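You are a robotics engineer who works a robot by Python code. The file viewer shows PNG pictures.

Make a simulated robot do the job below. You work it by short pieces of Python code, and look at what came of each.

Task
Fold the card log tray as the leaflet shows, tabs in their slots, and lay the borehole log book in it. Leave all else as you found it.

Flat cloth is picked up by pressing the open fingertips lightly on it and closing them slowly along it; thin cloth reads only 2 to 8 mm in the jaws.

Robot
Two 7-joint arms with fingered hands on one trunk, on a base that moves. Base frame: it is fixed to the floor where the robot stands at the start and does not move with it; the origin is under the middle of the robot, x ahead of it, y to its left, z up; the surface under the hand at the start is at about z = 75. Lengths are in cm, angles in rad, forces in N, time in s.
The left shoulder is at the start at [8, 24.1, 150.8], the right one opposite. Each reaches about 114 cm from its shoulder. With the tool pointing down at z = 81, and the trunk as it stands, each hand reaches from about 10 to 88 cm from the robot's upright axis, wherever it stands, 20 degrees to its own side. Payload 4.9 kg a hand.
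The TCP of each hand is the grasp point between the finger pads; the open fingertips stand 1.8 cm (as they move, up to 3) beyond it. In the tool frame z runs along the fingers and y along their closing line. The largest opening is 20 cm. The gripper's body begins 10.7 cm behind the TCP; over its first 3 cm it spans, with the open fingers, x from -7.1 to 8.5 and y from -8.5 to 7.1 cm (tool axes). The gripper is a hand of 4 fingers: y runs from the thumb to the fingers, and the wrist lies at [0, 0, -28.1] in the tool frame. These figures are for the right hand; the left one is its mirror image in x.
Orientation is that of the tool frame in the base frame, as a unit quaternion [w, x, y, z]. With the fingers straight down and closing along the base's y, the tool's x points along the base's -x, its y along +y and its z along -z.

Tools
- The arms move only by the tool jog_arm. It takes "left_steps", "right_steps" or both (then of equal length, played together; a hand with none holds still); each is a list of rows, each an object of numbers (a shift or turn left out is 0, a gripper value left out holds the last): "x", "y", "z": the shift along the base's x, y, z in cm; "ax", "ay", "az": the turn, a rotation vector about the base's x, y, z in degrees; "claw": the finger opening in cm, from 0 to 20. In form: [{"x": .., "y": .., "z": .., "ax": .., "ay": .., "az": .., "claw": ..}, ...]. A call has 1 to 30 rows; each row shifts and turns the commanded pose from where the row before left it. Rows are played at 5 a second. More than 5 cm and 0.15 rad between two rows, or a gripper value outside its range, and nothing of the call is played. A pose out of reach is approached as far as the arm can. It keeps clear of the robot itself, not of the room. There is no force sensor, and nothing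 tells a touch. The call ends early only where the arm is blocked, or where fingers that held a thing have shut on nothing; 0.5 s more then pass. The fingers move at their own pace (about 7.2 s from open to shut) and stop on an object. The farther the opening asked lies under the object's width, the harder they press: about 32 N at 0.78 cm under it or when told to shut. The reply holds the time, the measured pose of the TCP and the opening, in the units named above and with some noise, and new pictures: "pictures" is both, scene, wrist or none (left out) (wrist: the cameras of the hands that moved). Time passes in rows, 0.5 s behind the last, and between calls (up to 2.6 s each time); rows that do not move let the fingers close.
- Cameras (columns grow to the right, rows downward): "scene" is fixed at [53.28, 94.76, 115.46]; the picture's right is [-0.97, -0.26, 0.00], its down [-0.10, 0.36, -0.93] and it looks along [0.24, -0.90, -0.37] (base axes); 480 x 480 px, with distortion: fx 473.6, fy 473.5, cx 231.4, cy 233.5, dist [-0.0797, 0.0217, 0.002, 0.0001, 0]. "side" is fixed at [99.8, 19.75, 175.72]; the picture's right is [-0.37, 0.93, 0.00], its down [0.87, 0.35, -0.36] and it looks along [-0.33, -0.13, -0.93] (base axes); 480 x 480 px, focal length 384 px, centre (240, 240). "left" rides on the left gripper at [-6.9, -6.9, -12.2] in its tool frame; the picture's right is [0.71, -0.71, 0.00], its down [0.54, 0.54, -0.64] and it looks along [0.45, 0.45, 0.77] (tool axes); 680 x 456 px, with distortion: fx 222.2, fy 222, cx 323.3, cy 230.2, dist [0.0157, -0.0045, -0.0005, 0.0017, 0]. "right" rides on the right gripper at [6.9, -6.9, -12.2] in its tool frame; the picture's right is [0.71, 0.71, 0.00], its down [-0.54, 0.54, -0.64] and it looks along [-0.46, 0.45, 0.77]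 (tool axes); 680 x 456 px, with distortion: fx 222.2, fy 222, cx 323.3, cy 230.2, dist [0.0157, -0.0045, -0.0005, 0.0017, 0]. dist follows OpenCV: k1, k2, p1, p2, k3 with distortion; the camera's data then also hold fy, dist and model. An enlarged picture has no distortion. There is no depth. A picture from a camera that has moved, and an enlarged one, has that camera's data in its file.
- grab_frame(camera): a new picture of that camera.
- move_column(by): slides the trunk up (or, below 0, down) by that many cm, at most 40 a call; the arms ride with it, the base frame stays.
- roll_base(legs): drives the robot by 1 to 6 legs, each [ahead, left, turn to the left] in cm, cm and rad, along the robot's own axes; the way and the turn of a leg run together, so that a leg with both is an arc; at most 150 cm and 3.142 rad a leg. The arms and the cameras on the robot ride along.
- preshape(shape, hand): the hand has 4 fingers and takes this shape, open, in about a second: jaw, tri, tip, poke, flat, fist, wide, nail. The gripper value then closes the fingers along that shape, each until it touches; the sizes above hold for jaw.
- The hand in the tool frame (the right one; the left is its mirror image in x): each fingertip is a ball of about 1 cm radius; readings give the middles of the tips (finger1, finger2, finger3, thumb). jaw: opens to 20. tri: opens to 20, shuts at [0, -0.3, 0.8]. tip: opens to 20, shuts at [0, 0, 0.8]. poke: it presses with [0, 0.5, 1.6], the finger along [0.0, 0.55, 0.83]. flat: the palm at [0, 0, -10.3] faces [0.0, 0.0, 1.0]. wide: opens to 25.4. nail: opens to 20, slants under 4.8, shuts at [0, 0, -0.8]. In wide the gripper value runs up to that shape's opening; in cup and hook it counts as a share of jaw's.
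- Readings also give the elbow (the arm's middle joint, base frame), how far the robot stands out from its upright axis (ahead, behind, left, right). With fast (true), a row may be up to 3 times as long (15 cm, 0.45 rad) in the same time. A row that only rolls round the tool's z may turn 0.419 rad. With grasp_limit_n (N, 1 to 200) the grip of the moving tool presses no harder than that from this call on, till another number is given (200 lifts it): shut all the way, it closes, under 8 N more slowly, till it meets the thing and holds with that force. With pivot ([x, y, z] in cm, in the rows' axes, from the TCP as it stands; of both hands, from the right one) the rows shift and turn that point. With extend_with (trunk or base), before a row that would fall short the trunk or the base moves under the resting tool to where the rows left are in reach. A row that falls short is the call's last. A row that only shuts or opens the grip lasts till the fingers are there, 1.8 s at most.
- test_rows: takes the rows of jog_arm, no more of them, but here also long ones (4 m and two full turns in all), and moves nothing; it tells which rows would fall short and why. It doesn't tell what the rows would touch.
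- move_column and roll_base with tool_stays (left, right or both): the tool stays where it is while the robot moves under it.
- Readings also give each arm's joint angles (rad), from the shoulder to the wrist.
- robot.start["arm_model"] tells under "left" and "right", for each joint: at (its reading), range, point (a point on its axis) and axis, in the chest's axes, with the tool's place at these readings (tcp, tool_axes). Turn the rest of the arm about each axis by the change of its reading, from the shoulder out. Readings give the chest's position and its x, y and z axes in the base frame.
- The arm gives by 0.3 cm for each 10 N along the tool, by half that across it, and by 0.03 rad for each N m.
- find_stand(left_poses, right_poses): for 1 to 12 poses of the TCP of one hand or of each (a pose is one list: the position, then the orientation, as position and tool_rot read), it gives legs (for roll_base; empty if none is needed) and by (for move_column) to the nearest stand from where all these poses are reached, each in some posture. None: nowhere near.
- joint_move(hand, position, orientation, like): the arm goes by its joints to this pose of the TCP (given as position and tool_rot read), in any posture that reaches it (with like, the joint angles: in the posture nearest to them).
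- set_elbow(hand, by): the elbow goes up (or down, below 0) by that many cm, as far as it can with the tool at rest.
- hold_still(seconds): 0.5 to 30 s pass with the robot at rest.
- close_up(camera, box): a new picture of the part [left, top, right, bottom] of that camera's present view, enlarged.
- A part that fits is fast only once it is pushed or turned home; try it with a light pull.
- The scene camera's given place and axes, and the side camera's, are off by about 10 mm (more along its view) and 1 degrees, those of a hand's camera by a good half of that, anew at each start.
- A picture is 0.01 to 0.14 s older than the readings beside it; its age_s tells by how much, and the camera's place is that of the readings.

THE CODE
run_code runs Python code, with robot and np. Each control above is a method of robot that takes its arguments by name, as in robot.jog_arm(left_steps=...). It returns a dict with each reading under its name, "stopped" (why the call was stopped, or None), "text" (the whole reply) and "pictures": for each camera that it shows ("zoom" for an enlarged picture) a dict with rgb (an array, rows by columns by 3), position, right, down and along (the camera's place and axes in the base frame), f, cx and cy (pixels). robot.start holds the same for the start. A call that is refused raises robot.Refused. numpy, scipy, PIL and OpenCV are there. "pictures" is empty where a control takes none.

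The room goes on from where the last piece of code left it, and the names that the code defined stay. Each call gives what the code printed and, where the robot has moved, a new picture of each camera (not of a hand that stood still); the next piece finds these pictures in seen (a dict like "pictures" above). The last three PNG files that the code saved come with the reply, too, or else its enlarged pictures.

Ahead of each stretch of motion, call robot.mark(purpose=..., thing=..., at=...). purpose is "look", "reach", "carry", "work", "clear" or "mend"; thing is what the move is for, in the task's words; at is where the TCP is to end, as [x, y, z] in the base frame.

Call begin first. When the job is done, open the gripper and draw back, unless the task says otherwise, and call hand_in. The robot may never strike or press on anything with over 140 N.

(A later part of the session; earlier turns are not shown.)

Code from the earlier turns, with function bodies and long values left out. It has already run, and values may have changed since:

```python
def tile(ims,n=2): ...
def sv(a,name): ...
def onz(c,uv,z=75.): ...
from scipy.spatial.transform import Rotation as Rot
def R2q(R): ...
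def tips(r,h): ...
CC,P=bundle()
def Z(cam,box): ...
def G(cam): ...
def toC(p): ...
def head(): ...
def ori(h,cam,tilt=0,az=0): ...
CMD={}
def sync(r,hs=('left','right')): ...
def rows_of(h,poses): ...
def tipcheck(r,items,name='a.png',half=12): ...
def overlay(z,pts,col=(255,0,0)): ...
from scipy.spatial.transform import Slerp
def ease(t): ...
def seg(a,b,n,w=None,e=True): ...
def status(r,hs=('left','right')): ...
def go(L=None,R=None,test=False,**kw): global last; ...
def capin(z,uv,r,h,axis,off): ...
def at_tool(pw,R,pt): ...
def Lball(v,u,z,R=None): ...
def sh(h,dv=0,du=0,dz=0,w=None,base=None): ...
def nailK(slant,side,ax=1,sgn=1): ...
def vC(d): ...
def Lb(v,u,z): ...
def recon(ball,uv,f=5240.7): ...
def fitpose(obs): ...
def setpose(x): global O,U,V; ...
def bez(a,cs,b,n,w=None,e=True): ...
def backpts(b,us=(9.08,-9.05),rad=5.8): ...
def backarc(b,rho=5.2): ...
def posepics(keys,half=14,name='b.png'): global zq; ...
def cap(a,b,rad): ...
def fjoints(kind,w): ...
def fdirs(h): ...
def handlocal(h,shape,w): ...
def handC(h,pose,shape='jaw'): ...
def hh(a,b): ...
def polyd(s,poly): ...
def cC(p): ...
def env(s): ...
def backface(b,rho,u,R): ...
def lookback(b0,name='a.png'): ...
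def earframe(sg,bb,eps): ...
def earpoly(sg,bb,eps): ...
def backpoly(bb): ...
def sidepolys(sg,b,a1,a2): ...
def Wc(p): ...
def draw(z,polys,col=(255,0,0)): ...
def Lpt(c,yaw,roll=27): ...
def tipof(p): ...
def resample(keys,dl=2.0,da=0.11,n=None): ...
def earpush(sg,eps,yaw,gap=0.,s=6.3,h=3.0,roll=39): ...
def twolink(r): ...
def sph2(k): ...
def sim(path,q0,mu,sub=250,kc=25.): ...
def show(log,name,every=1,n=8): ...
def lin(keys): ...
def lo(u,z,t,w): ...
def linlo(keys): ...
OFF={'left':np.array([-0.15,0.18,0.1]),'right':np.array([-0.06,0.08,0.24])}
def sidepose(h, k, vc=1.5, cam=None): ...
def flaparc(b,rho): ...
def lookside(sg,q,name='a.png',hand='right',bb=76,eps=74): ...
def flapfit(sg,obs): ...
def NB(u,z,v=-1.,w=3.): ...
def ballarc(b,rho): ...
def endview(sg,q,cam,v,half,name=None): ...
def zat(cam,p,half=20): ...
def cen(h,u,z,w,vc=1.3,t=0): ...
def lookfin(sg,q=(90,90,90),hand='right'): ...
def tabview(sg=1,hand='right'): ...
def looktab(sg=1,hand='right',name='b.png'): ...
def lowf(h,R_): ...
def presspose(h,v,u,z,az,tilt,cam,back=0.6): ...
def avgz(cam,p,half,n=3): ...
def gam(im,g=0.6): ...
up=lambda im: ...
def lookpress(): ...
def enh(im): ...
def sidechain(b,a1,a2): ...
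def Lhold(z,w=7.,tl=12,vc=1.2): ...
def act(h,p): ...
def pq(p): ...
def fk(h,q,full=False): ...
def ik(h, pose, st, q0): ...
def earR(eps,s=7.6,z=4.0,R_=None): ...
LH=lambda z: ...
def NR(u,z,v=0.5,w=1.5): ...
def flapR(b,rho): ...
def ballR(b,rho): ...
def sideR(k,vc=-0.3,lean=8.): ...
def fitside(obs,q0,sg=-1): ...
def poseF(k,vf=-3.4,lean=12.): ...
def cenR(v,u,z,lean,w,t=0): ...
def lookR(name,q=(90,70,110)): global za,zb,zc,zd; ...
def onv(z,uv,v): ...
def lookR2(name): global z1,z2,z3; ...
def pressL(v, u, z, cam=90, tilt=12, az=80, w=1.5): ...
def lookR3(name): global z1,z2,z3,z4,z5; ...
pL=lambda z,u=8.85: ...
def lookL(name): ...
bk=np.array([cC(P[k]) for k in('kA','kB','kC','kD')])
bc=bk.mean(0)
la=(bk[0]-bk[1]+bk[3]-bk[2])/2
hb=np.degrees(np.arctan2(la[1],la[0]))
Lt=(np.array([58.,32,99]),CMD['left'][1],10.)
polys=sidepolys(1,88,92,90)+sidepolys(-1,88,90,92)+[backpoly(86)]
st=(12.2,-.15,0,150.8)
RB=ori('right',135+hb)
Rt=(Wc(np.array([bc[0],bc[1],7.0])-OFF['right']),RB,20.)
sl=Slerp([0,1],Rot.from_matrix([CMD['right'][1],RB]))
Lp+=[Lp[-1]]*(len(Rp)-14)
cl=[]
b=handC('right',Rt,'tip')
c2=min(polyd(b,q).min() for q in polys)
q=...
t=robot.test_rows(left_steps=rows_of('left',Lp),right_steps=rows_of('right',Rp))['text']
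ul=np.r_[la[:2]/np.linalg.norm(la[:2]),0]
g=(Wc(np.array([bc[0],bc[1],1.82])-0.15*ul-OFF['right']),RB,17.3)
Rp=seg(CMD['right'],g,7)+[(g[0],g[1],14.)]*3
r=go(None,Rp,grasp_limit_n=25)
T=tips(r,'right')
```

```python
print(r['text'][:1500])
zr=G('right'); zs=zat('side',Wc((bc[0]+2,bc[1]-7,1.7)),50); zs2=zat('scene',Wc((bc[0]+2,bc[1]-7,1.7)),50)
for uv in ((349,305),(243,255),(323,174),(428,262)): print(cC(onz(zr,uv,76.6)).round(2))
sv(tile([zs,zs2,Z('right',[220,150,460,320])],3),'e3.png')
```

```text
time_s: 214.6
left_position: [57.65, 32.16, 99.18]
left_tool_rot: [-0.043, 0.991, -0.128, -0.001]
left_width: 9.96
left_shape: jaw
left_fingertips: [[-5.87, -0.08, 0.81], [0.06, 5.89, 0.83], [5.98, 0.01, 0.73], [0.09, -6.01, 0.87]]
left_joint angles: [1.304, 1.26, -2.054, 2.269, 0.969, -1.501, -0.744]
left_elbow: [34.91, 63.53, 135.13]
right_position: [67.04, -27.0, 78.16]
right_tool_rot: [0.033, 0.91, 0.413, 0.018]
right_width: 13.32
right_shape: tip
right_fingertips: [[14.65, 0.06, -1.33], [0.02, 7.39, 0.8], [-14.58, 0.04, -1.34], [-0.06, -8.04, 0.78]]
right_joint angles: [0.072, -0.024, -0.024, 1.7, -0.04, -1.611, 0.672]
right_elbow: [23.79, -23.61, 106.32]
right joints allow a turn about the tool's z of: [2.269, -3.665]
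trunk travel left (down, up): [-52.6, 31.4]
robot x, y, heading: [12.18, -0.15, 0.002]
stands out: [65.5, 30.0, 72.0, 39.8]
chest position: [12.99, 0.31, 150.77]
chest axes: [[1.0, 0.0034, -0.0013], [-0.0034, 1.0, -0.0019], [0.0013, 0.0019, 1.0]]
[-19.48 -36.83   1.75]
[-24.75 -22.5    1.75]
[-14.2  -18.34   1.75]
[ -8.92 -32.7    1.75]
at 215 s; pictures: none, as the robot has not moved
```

View /workdir/runs/start0/e3.png

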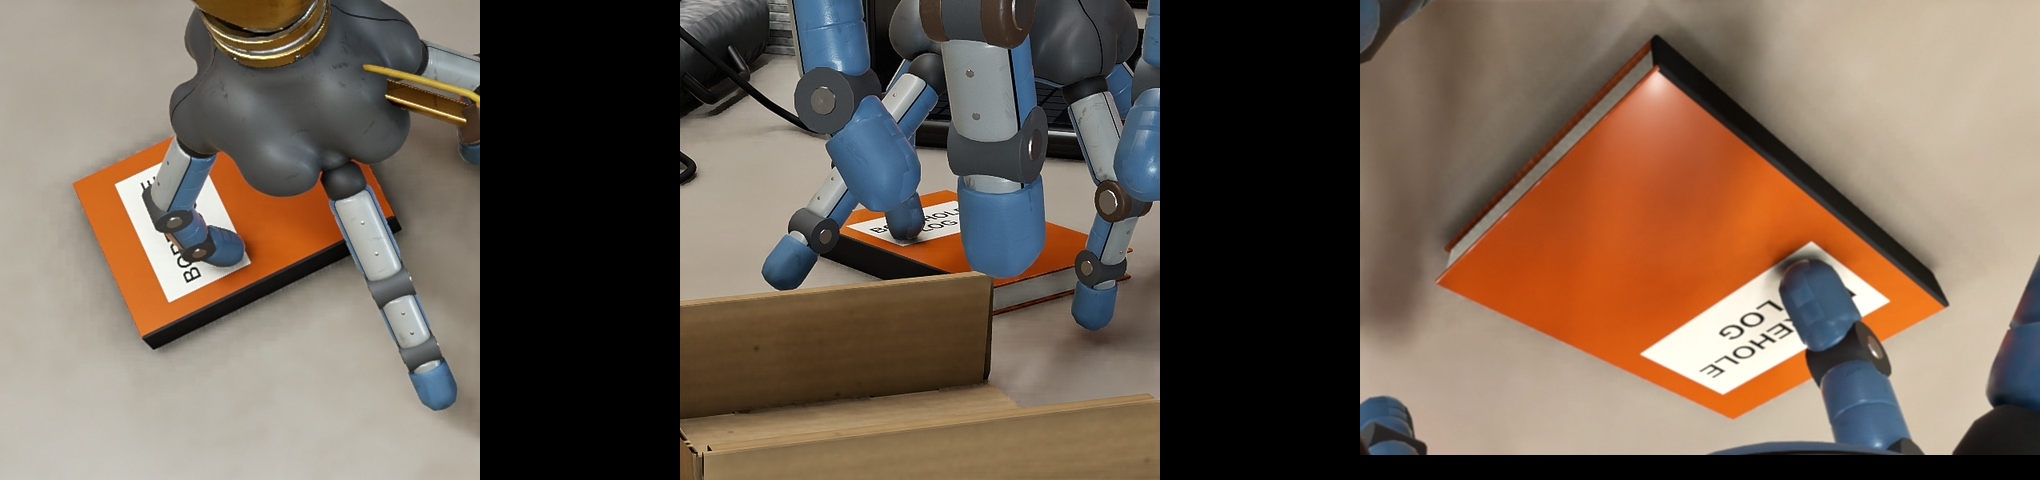

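```python
bk2=np.array([cC(onz(zs,(74,185),76.6)),cC(onz(zs,(143,335),76.6)),cC(onz(zs,(397,217),76.6))]); print(bk2)
la=bk2[1]-bk2[2]; hb=np.degrees(np.arctan2(la[1],la[0])); bc=(bk2[0]+bk2[2])/2; print(bc,hb,np.linalg.norm(la),np.linalg.norm(bk2[0]-bk2[1]))
ul=np.r_[la[:2]/np.linalg.norm(la[:2]),0]; RB=ori('right',135+hb)
a1=sh('right',dz=1.2); a2=sh('right',dz=2.6)
Rt=(Wc(np.array([bc[0],bc[1],4.6])-0.15*ul-OFF['right']),RB,18.5)
Rp=[a1,a2]+bez(a2,[a2[0]+[0,0,1.6],Rt[0]+[0,0,1.2]],Rt,8)
if abs(hb+70)<5 and np.linalg.norm(bc[:2]-[-16.8,-27.6])<1.2:
    robot.mark(purpose='mend',thing='borehole log book',at=[float(x) for x in Rt[0]])
    r=go(None,Rp)
    wl=np.array([-ul[1],ul[0],0]); bk=np.array([bc+7.97*ul-5.7*wl,bc-7.97*ul-5.7*wl,bc-7.97*ul+5.7*wl,bc+7.97*ul+5.7*wl])
    zb_=[zat('right',Wc(p),30) for p in bk]
    sv(tile([draw(z,[list(bk)]) for z in zb_]+[draw(G('right'),[list(bk)]),draw(zat('scene',Wc(bc),50),[list(bk)])],3),'e4.png')
```

```text
[[-19.11 -37.62   1.75]
 [ -8.72 -33.64   1.75]
 [-14.07 -18.61   1.75]]
[-16.59 -28.12   1.75] -70.42734682914393 15.946861312492725 11.123993038565487
t 217.3 stopped: None
right card [-16.53 -28.13  79.43] err vuz [ 0.05 -0.14  0.01] rot err [ 0.06  0.15 -0.05] w 18.49
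   tips tool [[14.65, 0.06, -1.33], [-0.02, 10.2, 0.81], [-14.58, 0.04, -1.34], [0.05, -10.21, 0.75]] 
   tips card [[-2.7, -23.29, 5.9], [-13.14, -37.75, 3.74], [-30.25, -33.04, 5.93], [-19.89, -18.49, 3.86]] 
   q [0.154, 0.086, 0.051, 1.611, -0.003, -1.696, 0.506] elbow [28.44, -25.33, 106.42]
at 217 s; pictures: scene, right, side
```

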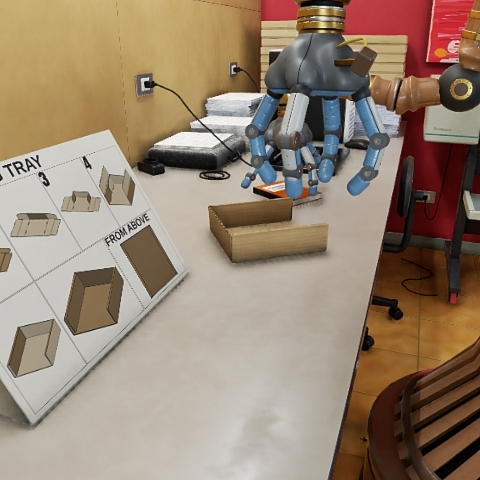

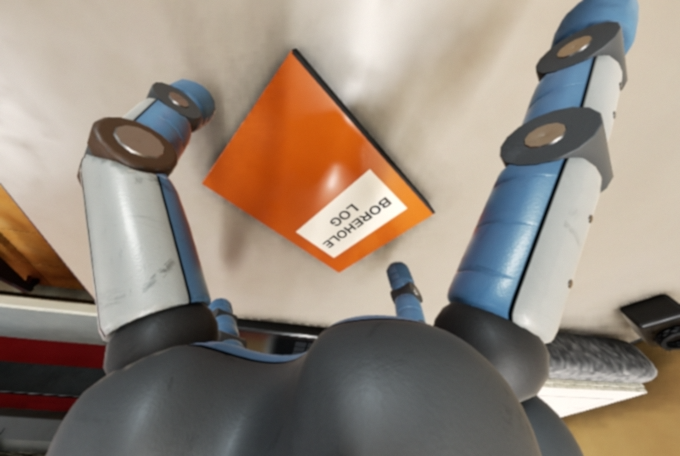

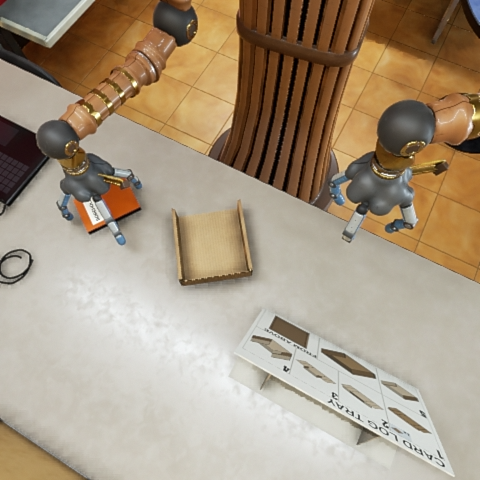

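View /workdir/runs/start0/e4.png

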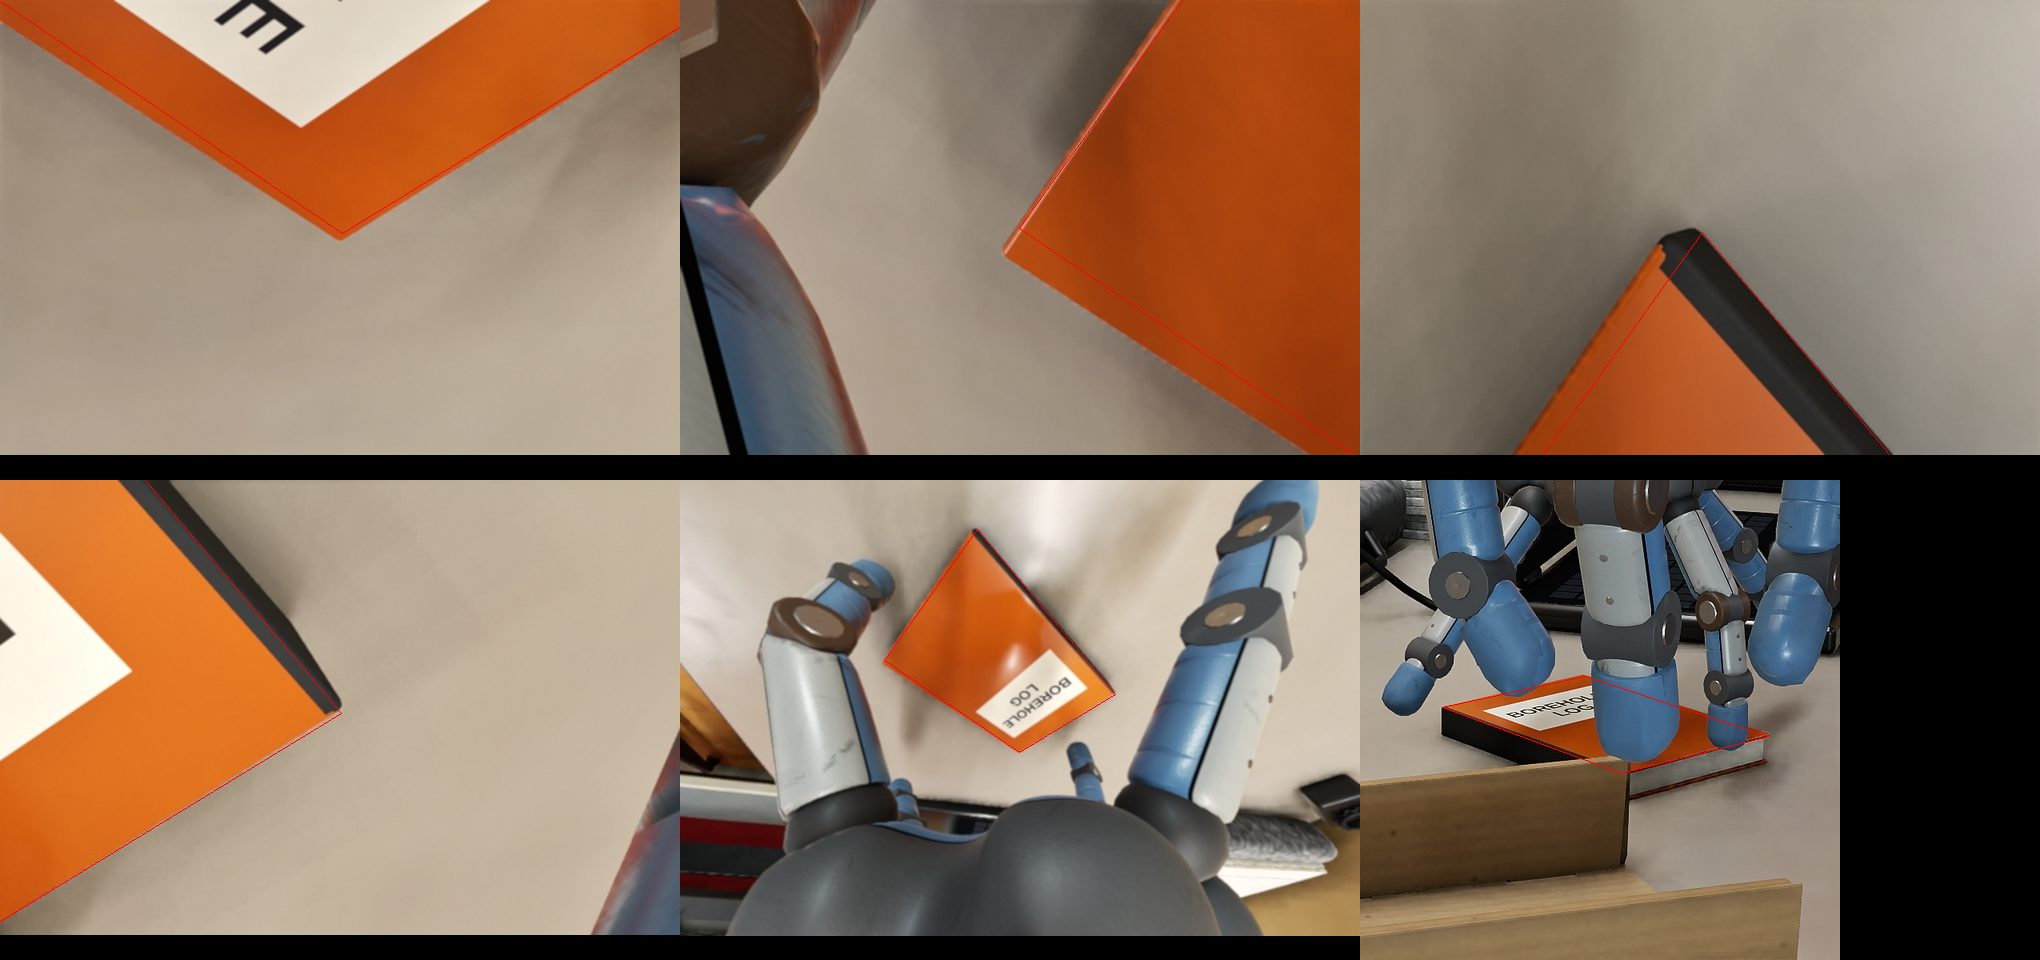

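```python
OFF['right']=np.array([0.0,-0.07,0.03])
g=(Wc(np.array([bc[0],bc[1],1.98])-0.05*ul-0.15*wl-OFF['right']),RB,17.0)
Rp=seg(CMD['right'],g,5); Rp=[(p[0],p[1],18.5 if i<2 else 17.) for i,p in enumerate(Rp)]
robot.mark(purpose='reach',thing='borehole log book',at=[float(x) for x in g[0]])
r=go(None,Rp,grasp_limit_n=8)
def lookB(name):
    T=tips(r,'right'); c=(T[1]+T[3])/2
    sv(tile([zat('scene',T[3]+[0,0,1.5],20),zat('right',T[3],60),zat('right',T[1],25),zat('side',T[1],20),zat('scene',c,50),G('right')],3),name)
lookB('e5.png')
```

```text
t 218.7 stopped: None
right card [-16.7  -27.96  76.98] err vuz [0.05 0.09 0.18] rot err [-0.05  0.1  -0.05] w 16.96
   tips tool [[14.51, -0.04, -1.26], [0.05, 9.19, 0.91], [-14.48, -0.05, -1.32], [-0.01, -9.52, 0.94]] 
   tips card [[-3.03, -23.08, 3.36], [-13.58, -36.61, 1.21], [-30.36, -32.75, 3.48], [-19.89, -18.99, 1.2]] 
   q [0.152, 0.08, 0.051, 1.557, -0.003, -1.637, 0.506] elbow [28.49, -25.39, 106.46]
at 219 s; pictures: scene, right, side
```

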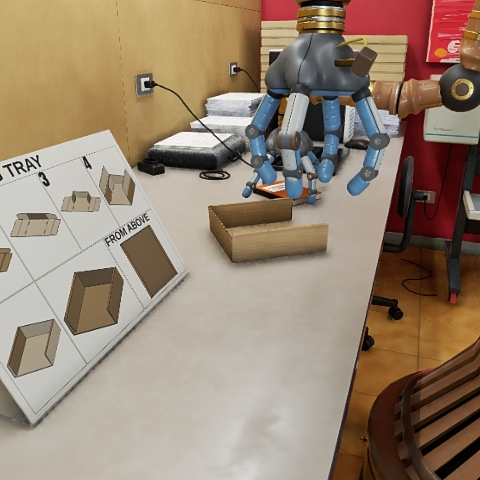

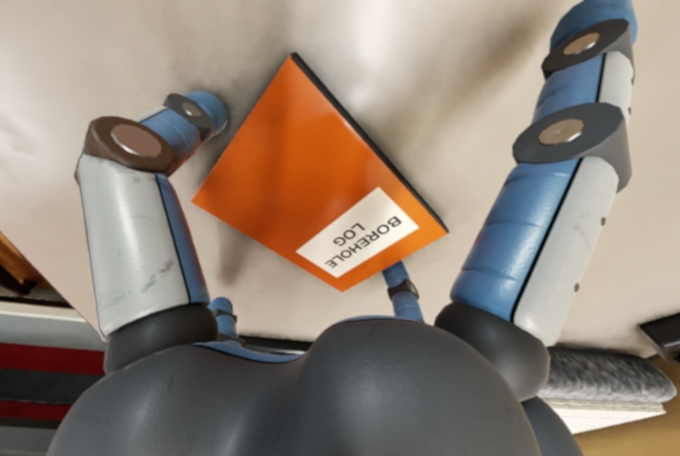

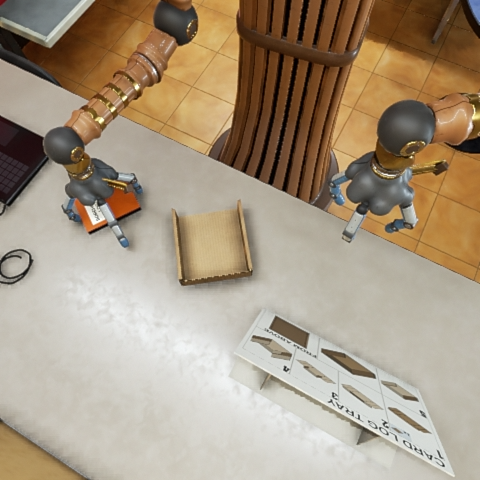

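View /workdir/runs/start0/e5.png

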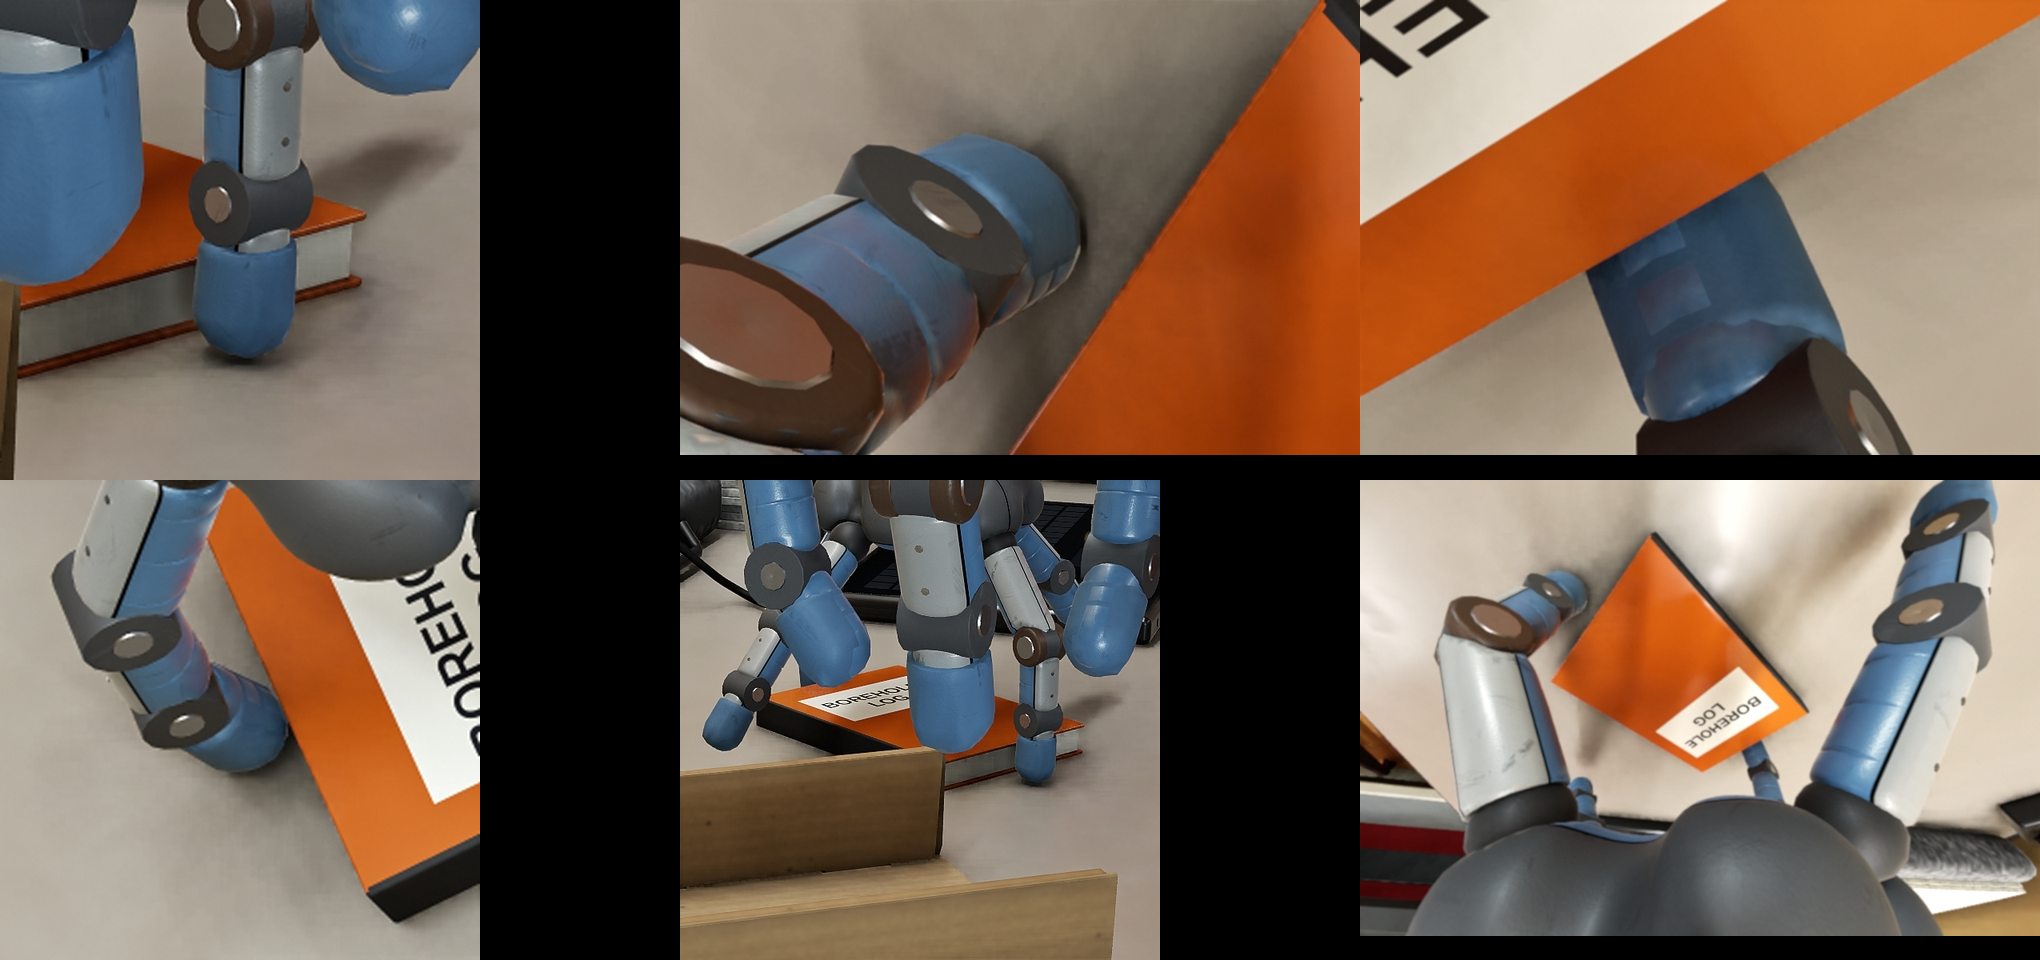

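```python
r=go(None,[sh('right',dz=0.15,w=16.5),sh('right',dz=0.2,w=15.5)],grasp_limit_n=8)
lookB('e6.png')
```

```text
t 219.8 stopped: None
right card [-16.79 -28.04  77.12] err vuz [-0.04  0.01  0.12] rot err [ 0.06  0.15 -0.05] w 15.62
   tips tool [[12.87, -0.03, -0.03], [-0.01, 8.7, 0.9], [-12.79, 0.0, -0.14], [-0.02, -8.75, 0.78]] 
   tips card [[-4.67, -23.71, 2.29], [-13.89, -36.24, 1.35], [-28.84, -32.31, 2.42], [-19.73, -19.79, 1.51]] 
   q [0.154, 0.082, 0.052, 1.559, -0.003, -1.641, 0.504] elbow [28.2, -25.3, 106.29]
at 220 s; pictures: scene, right, side
```

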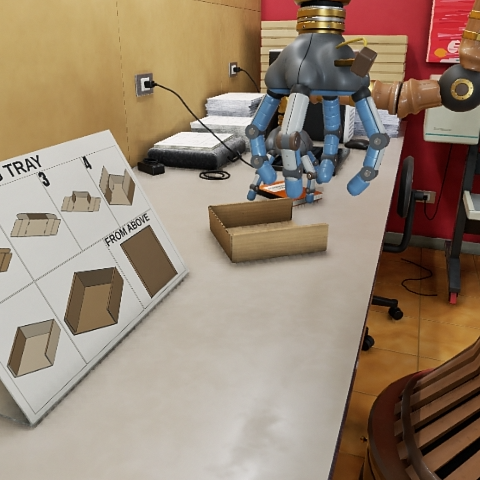

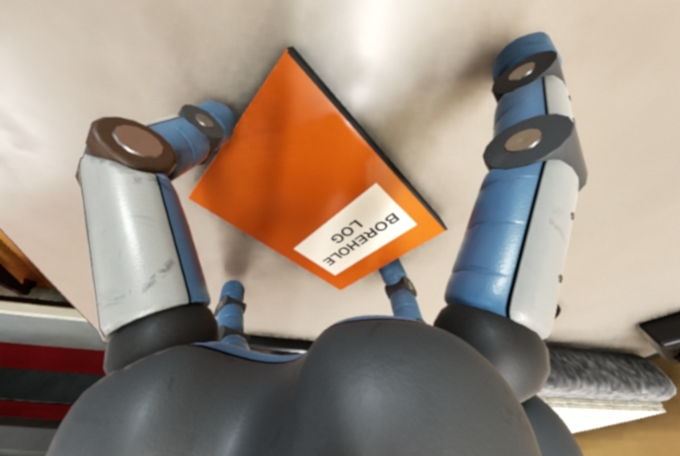

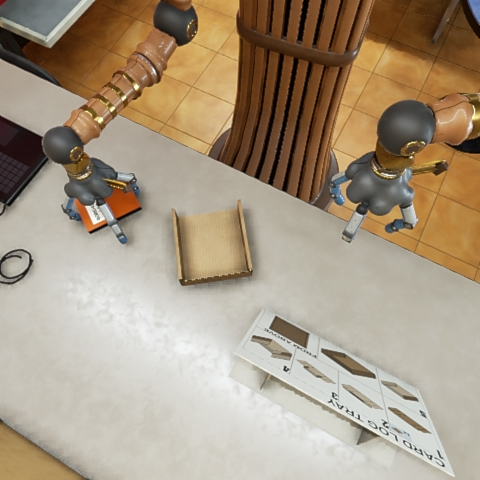

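View /workdir/runs/start0/e6.png

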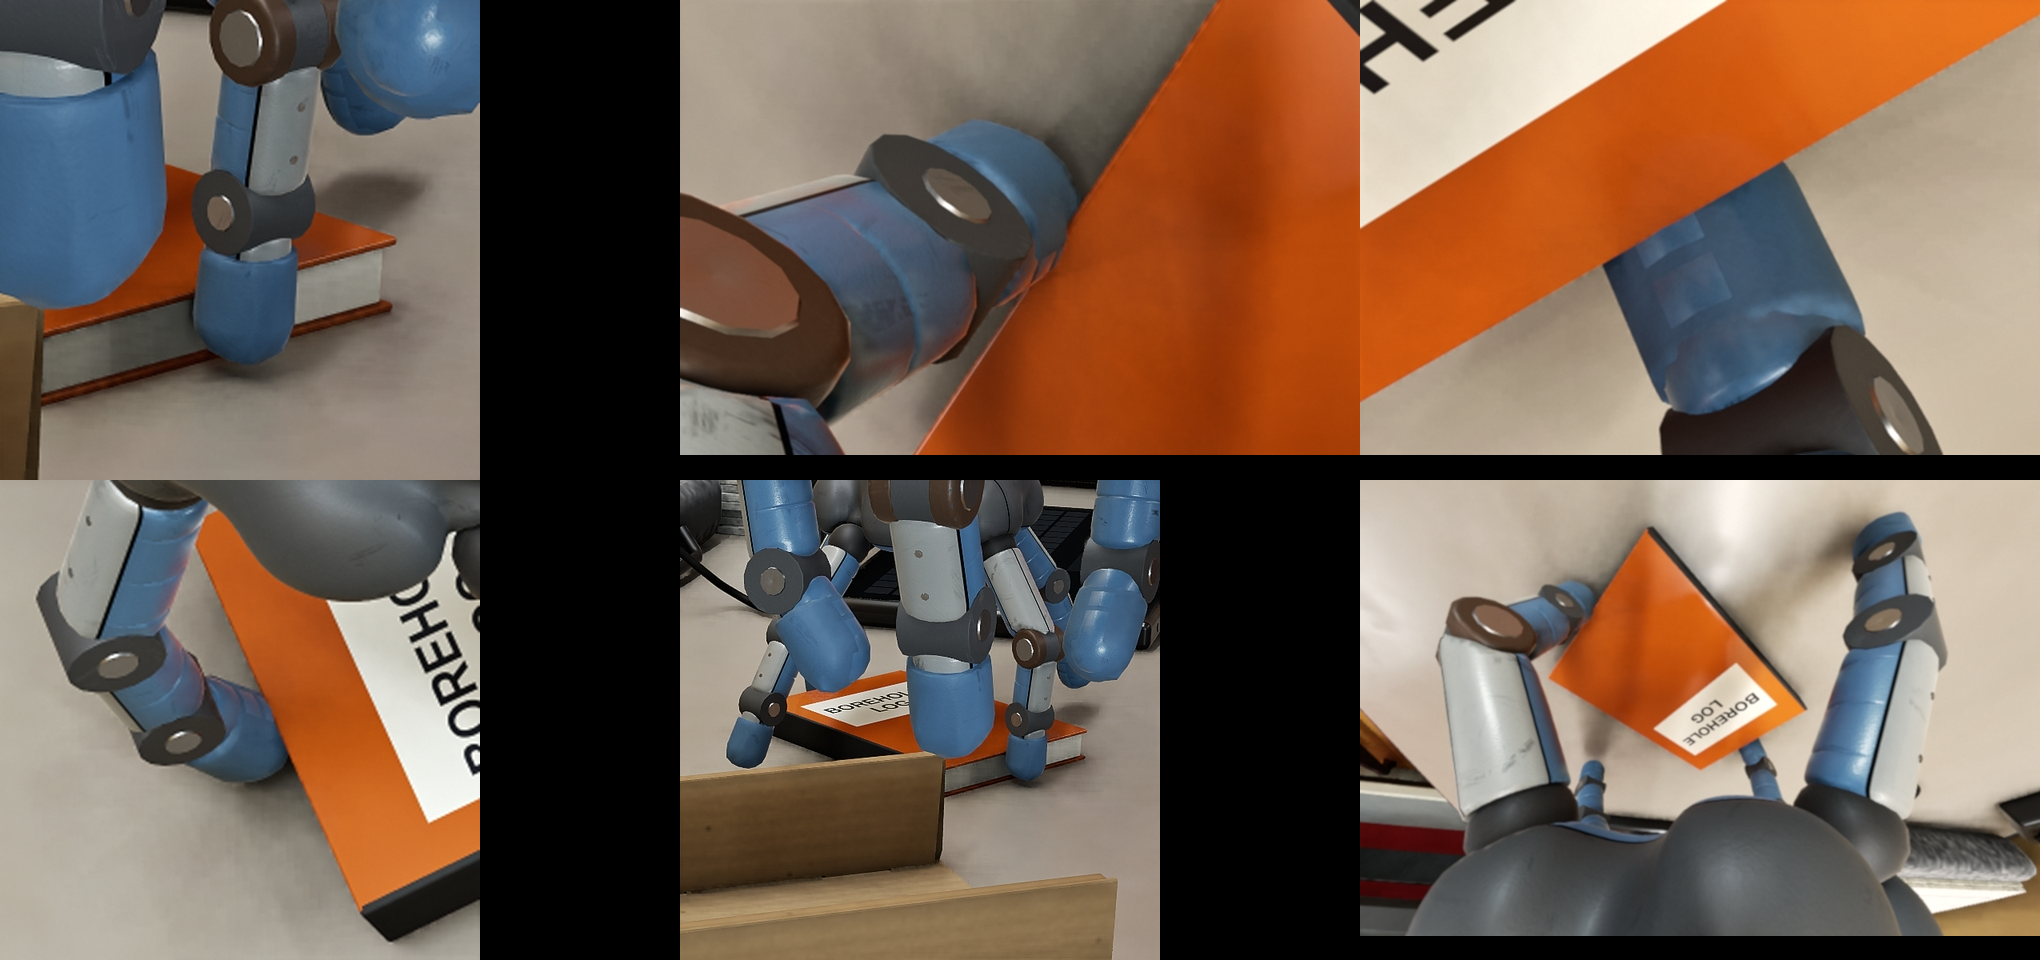

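```python
zr=G('right'); cs=np.array([cC(onz(zr,uv,76.6)) for uv in ((341,290),(190,197),(289,47),(447,229))]); print(cs.round(2),cs.mean(0))
bc2=bc-0.15*wl-0.15*ul
RB2=ori('right',180+hb); OFF['right']=np.array([0.0,0.0,0.1])
a1=sh('right',dz=0.4,w=18.); a2=sh('right',dz=2.4,w=20.)
Rt=(Wc(np.array([bc2[0],bc2[1],4.9])-OFF['right']),RB2,20.)
Rp=[sh('right',dz=0.02,w=18.),sh('right',dz=0.05,w=18.),a1,sh('right',dz=1.3,w=20.),a2]+seg(a2,Rt,8)
print(max(np.linalg.norm([x['ax'],x['ay'],x['az']]) for x in rows_of('right',Rp)))
robot.mark(purpose='mend',thing='borehole log book',at=[float(x) for x in Rt[0]])
r=go(None,Rp)
r=robot.preshape(shape='jaw',hand='right'); last=r; print(r['stopped']); status(r,['right'])
bkp=lambda c:np.array([c+7.97*ul-5.7*wl,c-7.97*ul-5.7*wl,c-7.97*ul+5.7*wl,c+7.97*ul+5.7*wl]); bk=bkp(bc2)
zb_=[zat('right',Wc(p),30) for p in bk]
sv(tile([draw(z,[list(bk)]) for z in zb_]+[draw(G('right'),[list(bk)]),draw(zat('side',Wc(bc),50),[list(bk)])],3),'e7.png')
```

```text
[[-19.36 -37.39   1.75]
 [-24.87 -22.37   1.75]
 [-14.13 -18.3    1.75]
 [ -8.6  -33.27   1.75]] [-16.74 -27.83   1.75]
8.261718750000016
t 223.8 stopped: None
right card [-16.82 -27.99  79.78] err vuz [-0.04  0.03  0.13] rot err [-0.25  0.23  0.03] w 19.99
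   tips tool [[14.52, 0.0, -1.28], [-0.08, 11.01, 0.78], [-14.49, 0.0, -1.19], [0.04, -10.96, 0.85]] 
   tips card [[-10.58, -14.88, 6.15], [-6.91, -32.79, 4.1], [-23.03, -41.08, 6.18], [-26.71, -23.26, 4.13]] 
   q [0.183, 0.08, 0.019, 1.627, -0.007, -1.705, -0.281] elbow [28.13, -25.47, 106.66]
None
right card [-16.82 -27.99  79.78] err vuz [-0.04  0.03  0.13] rot err [-0.33  0.15  0.03] w 20.0
   tips tool [[11.01, -0.07, 0.8], [-0.08, 11.01, 0.78], [-11.1, -0.02, 0.9], [0.04, -10.96, 0.85]] 
   tips card [[-12.16, -18.02, 4.07], [-6.91, -32.79, 4.12], [-21.6, -38.02, 4.09], [-26.71, -23.26, 4.11]] 
   q [0.183, 0.08, 0.019, 1.627, -0.007, -1.705, -0.279] elbow [28.13, -25.47, 106.66]
at 225 s; pictures: scene, right, side
```

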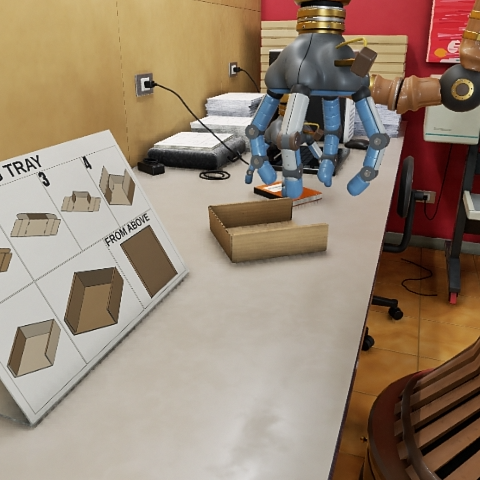

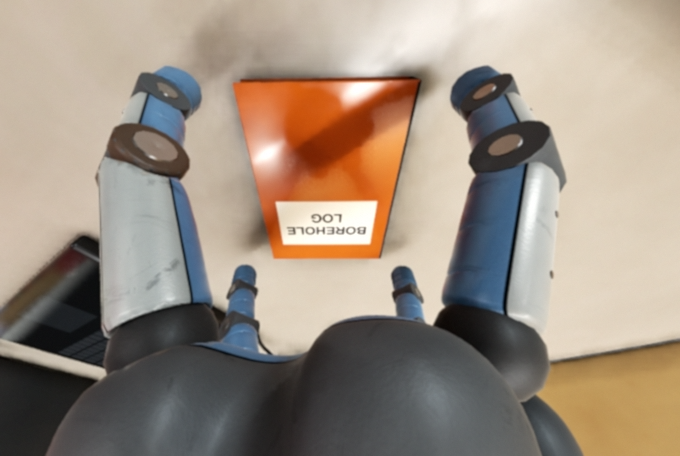

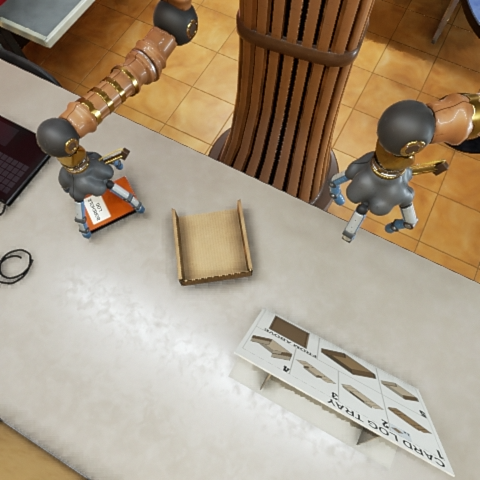

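View /workdir/runs/start0/e7.png

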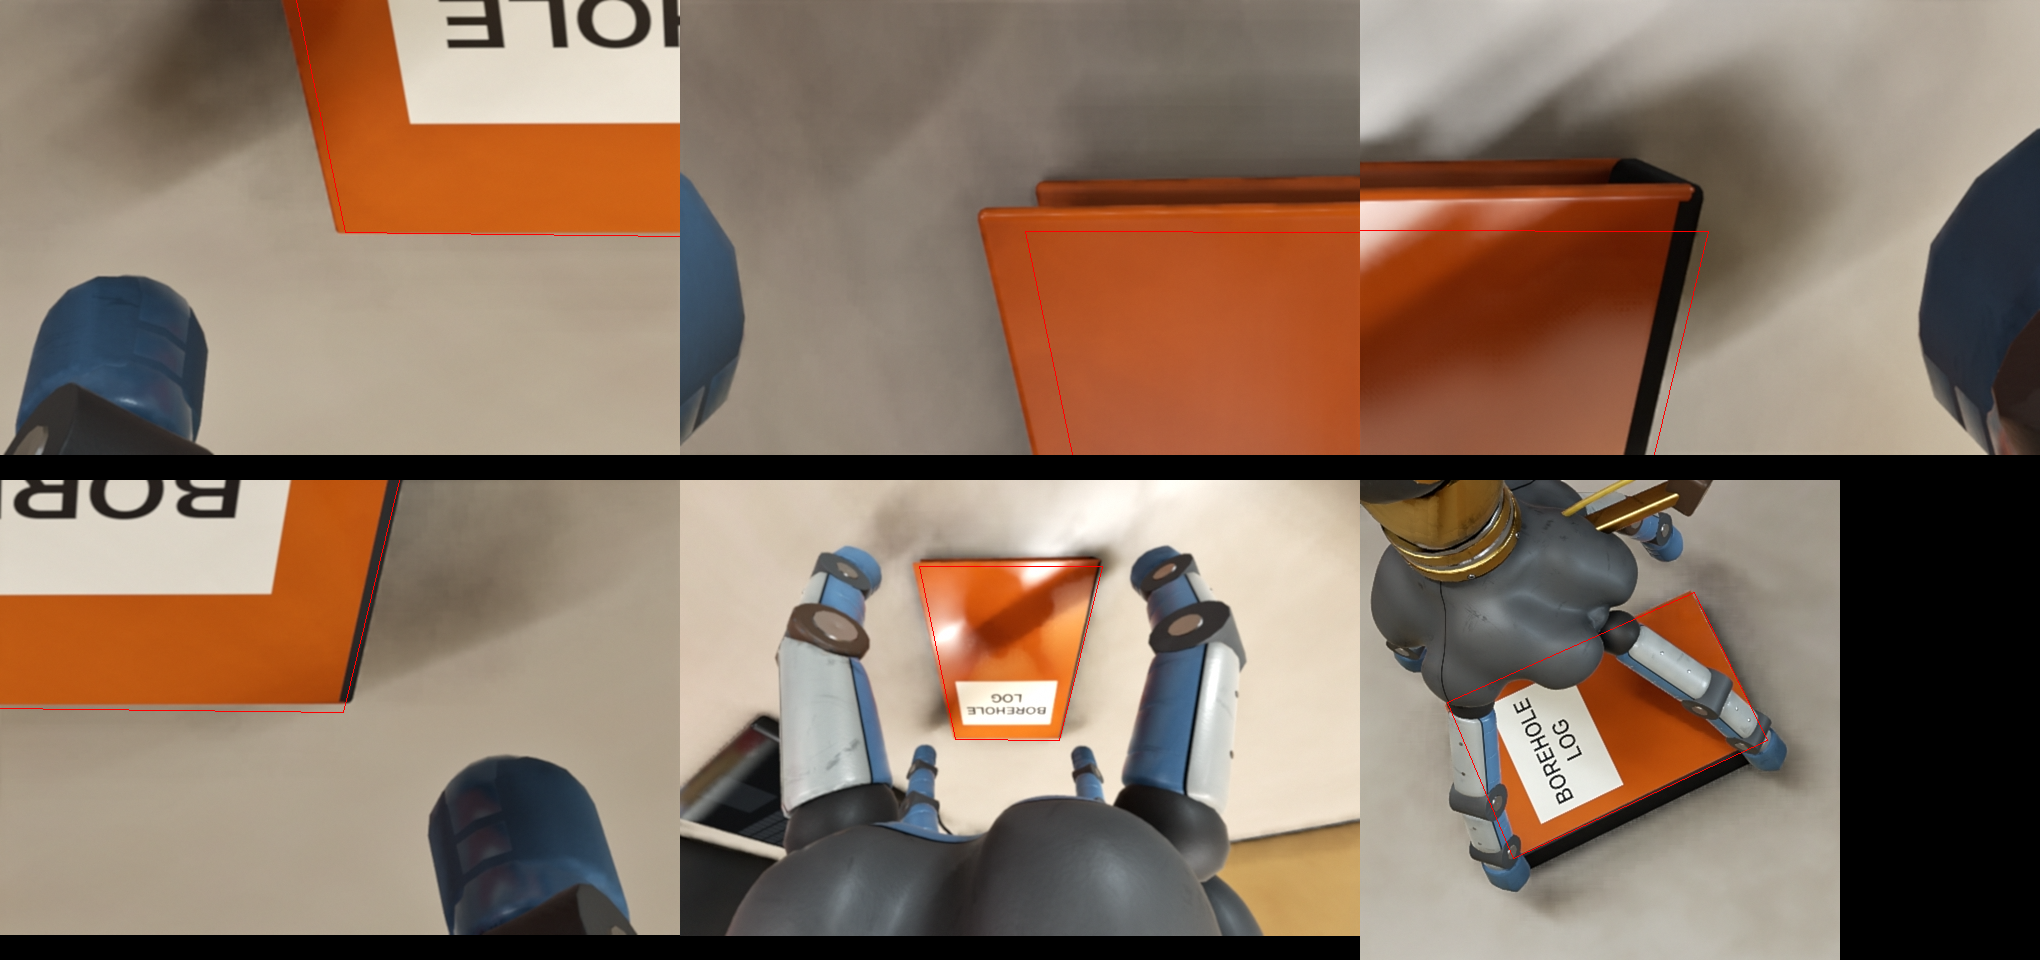

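```python
g=(Wc(np.array([bc2[0],bc2[1],2.2])-0.12*ul-0.1*wl-OFF['right']),ori('right',180+hb+0.6),18.2)
Rp=seg(CMD['right'],g,5); Rp=[(p[0],p[1],20. if i<3 else 18.2) for i,p in enumerate(Rp)]+[(g[0],g[1],15.6)]*2
robot.mark(purpose='reach',thing='borehole log book',at=[float(x) for x in g[0]])
r=go(None,Rp,grasp_limit_n=12)
def lookB(name):
    T=tips(r,'right'); c=T.mean(0)
    sv(tile([zat('scene',T[3]+[0,0,1.5],20),zat('right',T[3],60),zat('right',T[0],60),zat('side',c,45),zat('scene',c,50),G('right')],3),name)
lookB('e8.png')
```

```text
t 227.2 stopped: None
right card [-17.12 -27.95  77.26] err vuz [-0.2  -0.    0.31] rot err [-0.34  0.31 -0.  ] w 17.08
   tips tool [[9.02, 0.0, 0.96], [0.23, 9.12, 1.0], [-8.99, -0.24, 0.97], [0.0, -9.32, 0.98]] 
   tips card [[-13.34, -19.77, 1.4], [-8.75, -31.57, 1.35], [-21.12, -36.01, 1.49], [-25.58, -24.04, 1.49]] 
   q [0.183, 0.075, 0.019, 1.567, -0.005, -1.644, -0.29] elbow [27.91, -25.56, 106.59]
at 227 s; pictures: scene, right, side
```

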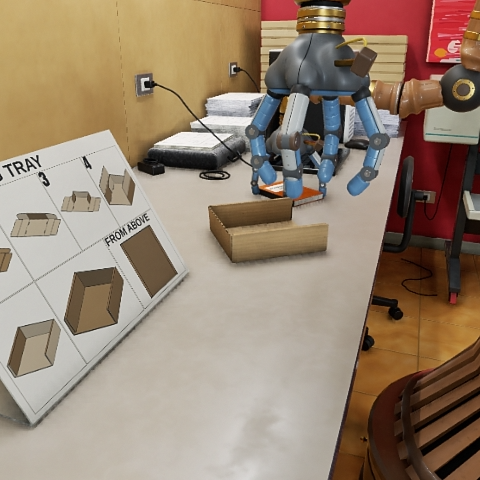

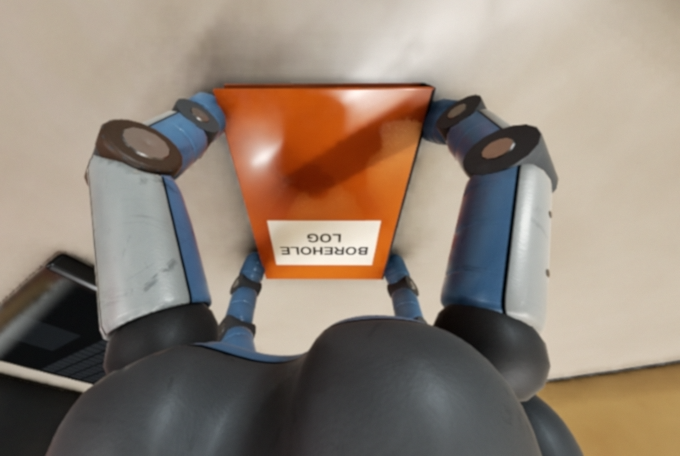

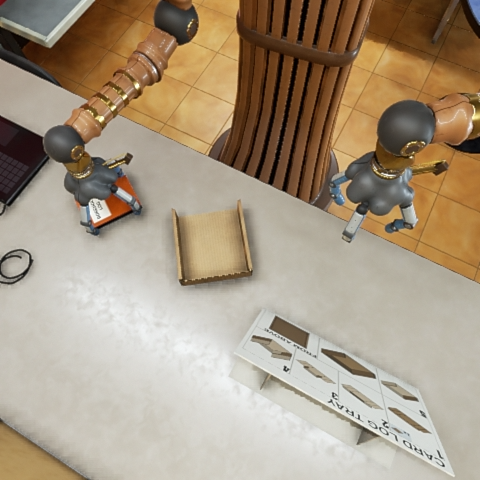

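View /workdir/runs/start0/e8.png

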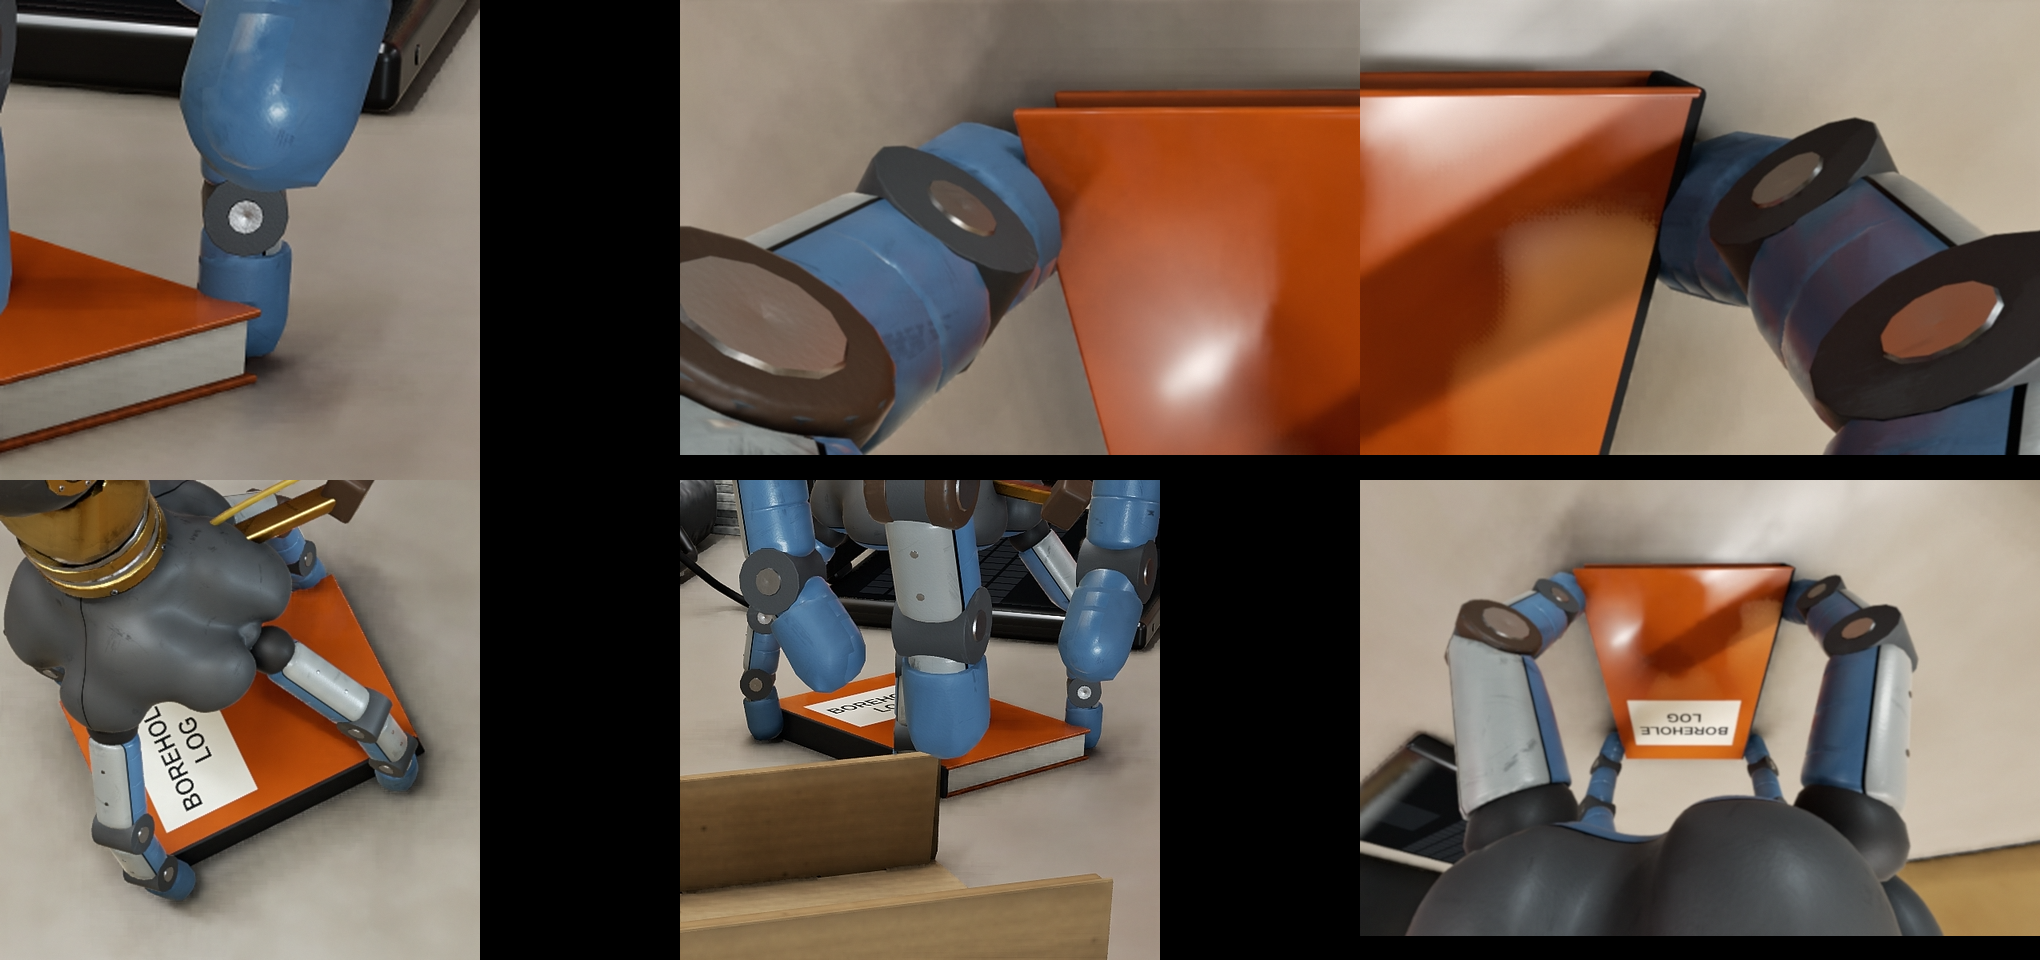

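```python
im0=G('right')
robot.mark(purpose='carry',thing='borehole log book',at=[float(x) for x in Wc((0.3,0,2.6))])
r=go(None,seg(CMD['right'],sh('right',dz=1.8),4))
lookB('e9.png')
```

```text
t 228.4 stopped: None
right card [-16.94 -27.96  78.85] err vuz [-0.02 -0.01  0.1 ] rot err [-0.34  0.31 -0.09] w 17.02
   tips tool [[9.02, 0.0, 0.96], [0.08, 9.08, 0.98], [-8.99, -0.24, 0.97], [0.0, -9.32, 0.98]] 
   tips card [[-13.15, -19.78, 2.99], [-8.68, -31.72, 2.97], [-20.95, -36.01, 3.08], [-25.4, -24.04, 3.08]] 
   q [0.182, 0.073, 0.019, 1.609, -0.007, -1.682, -0.288] elbow [28.1, -25.36, 106.59]
at 228 s; pictures: scene, right, side
```

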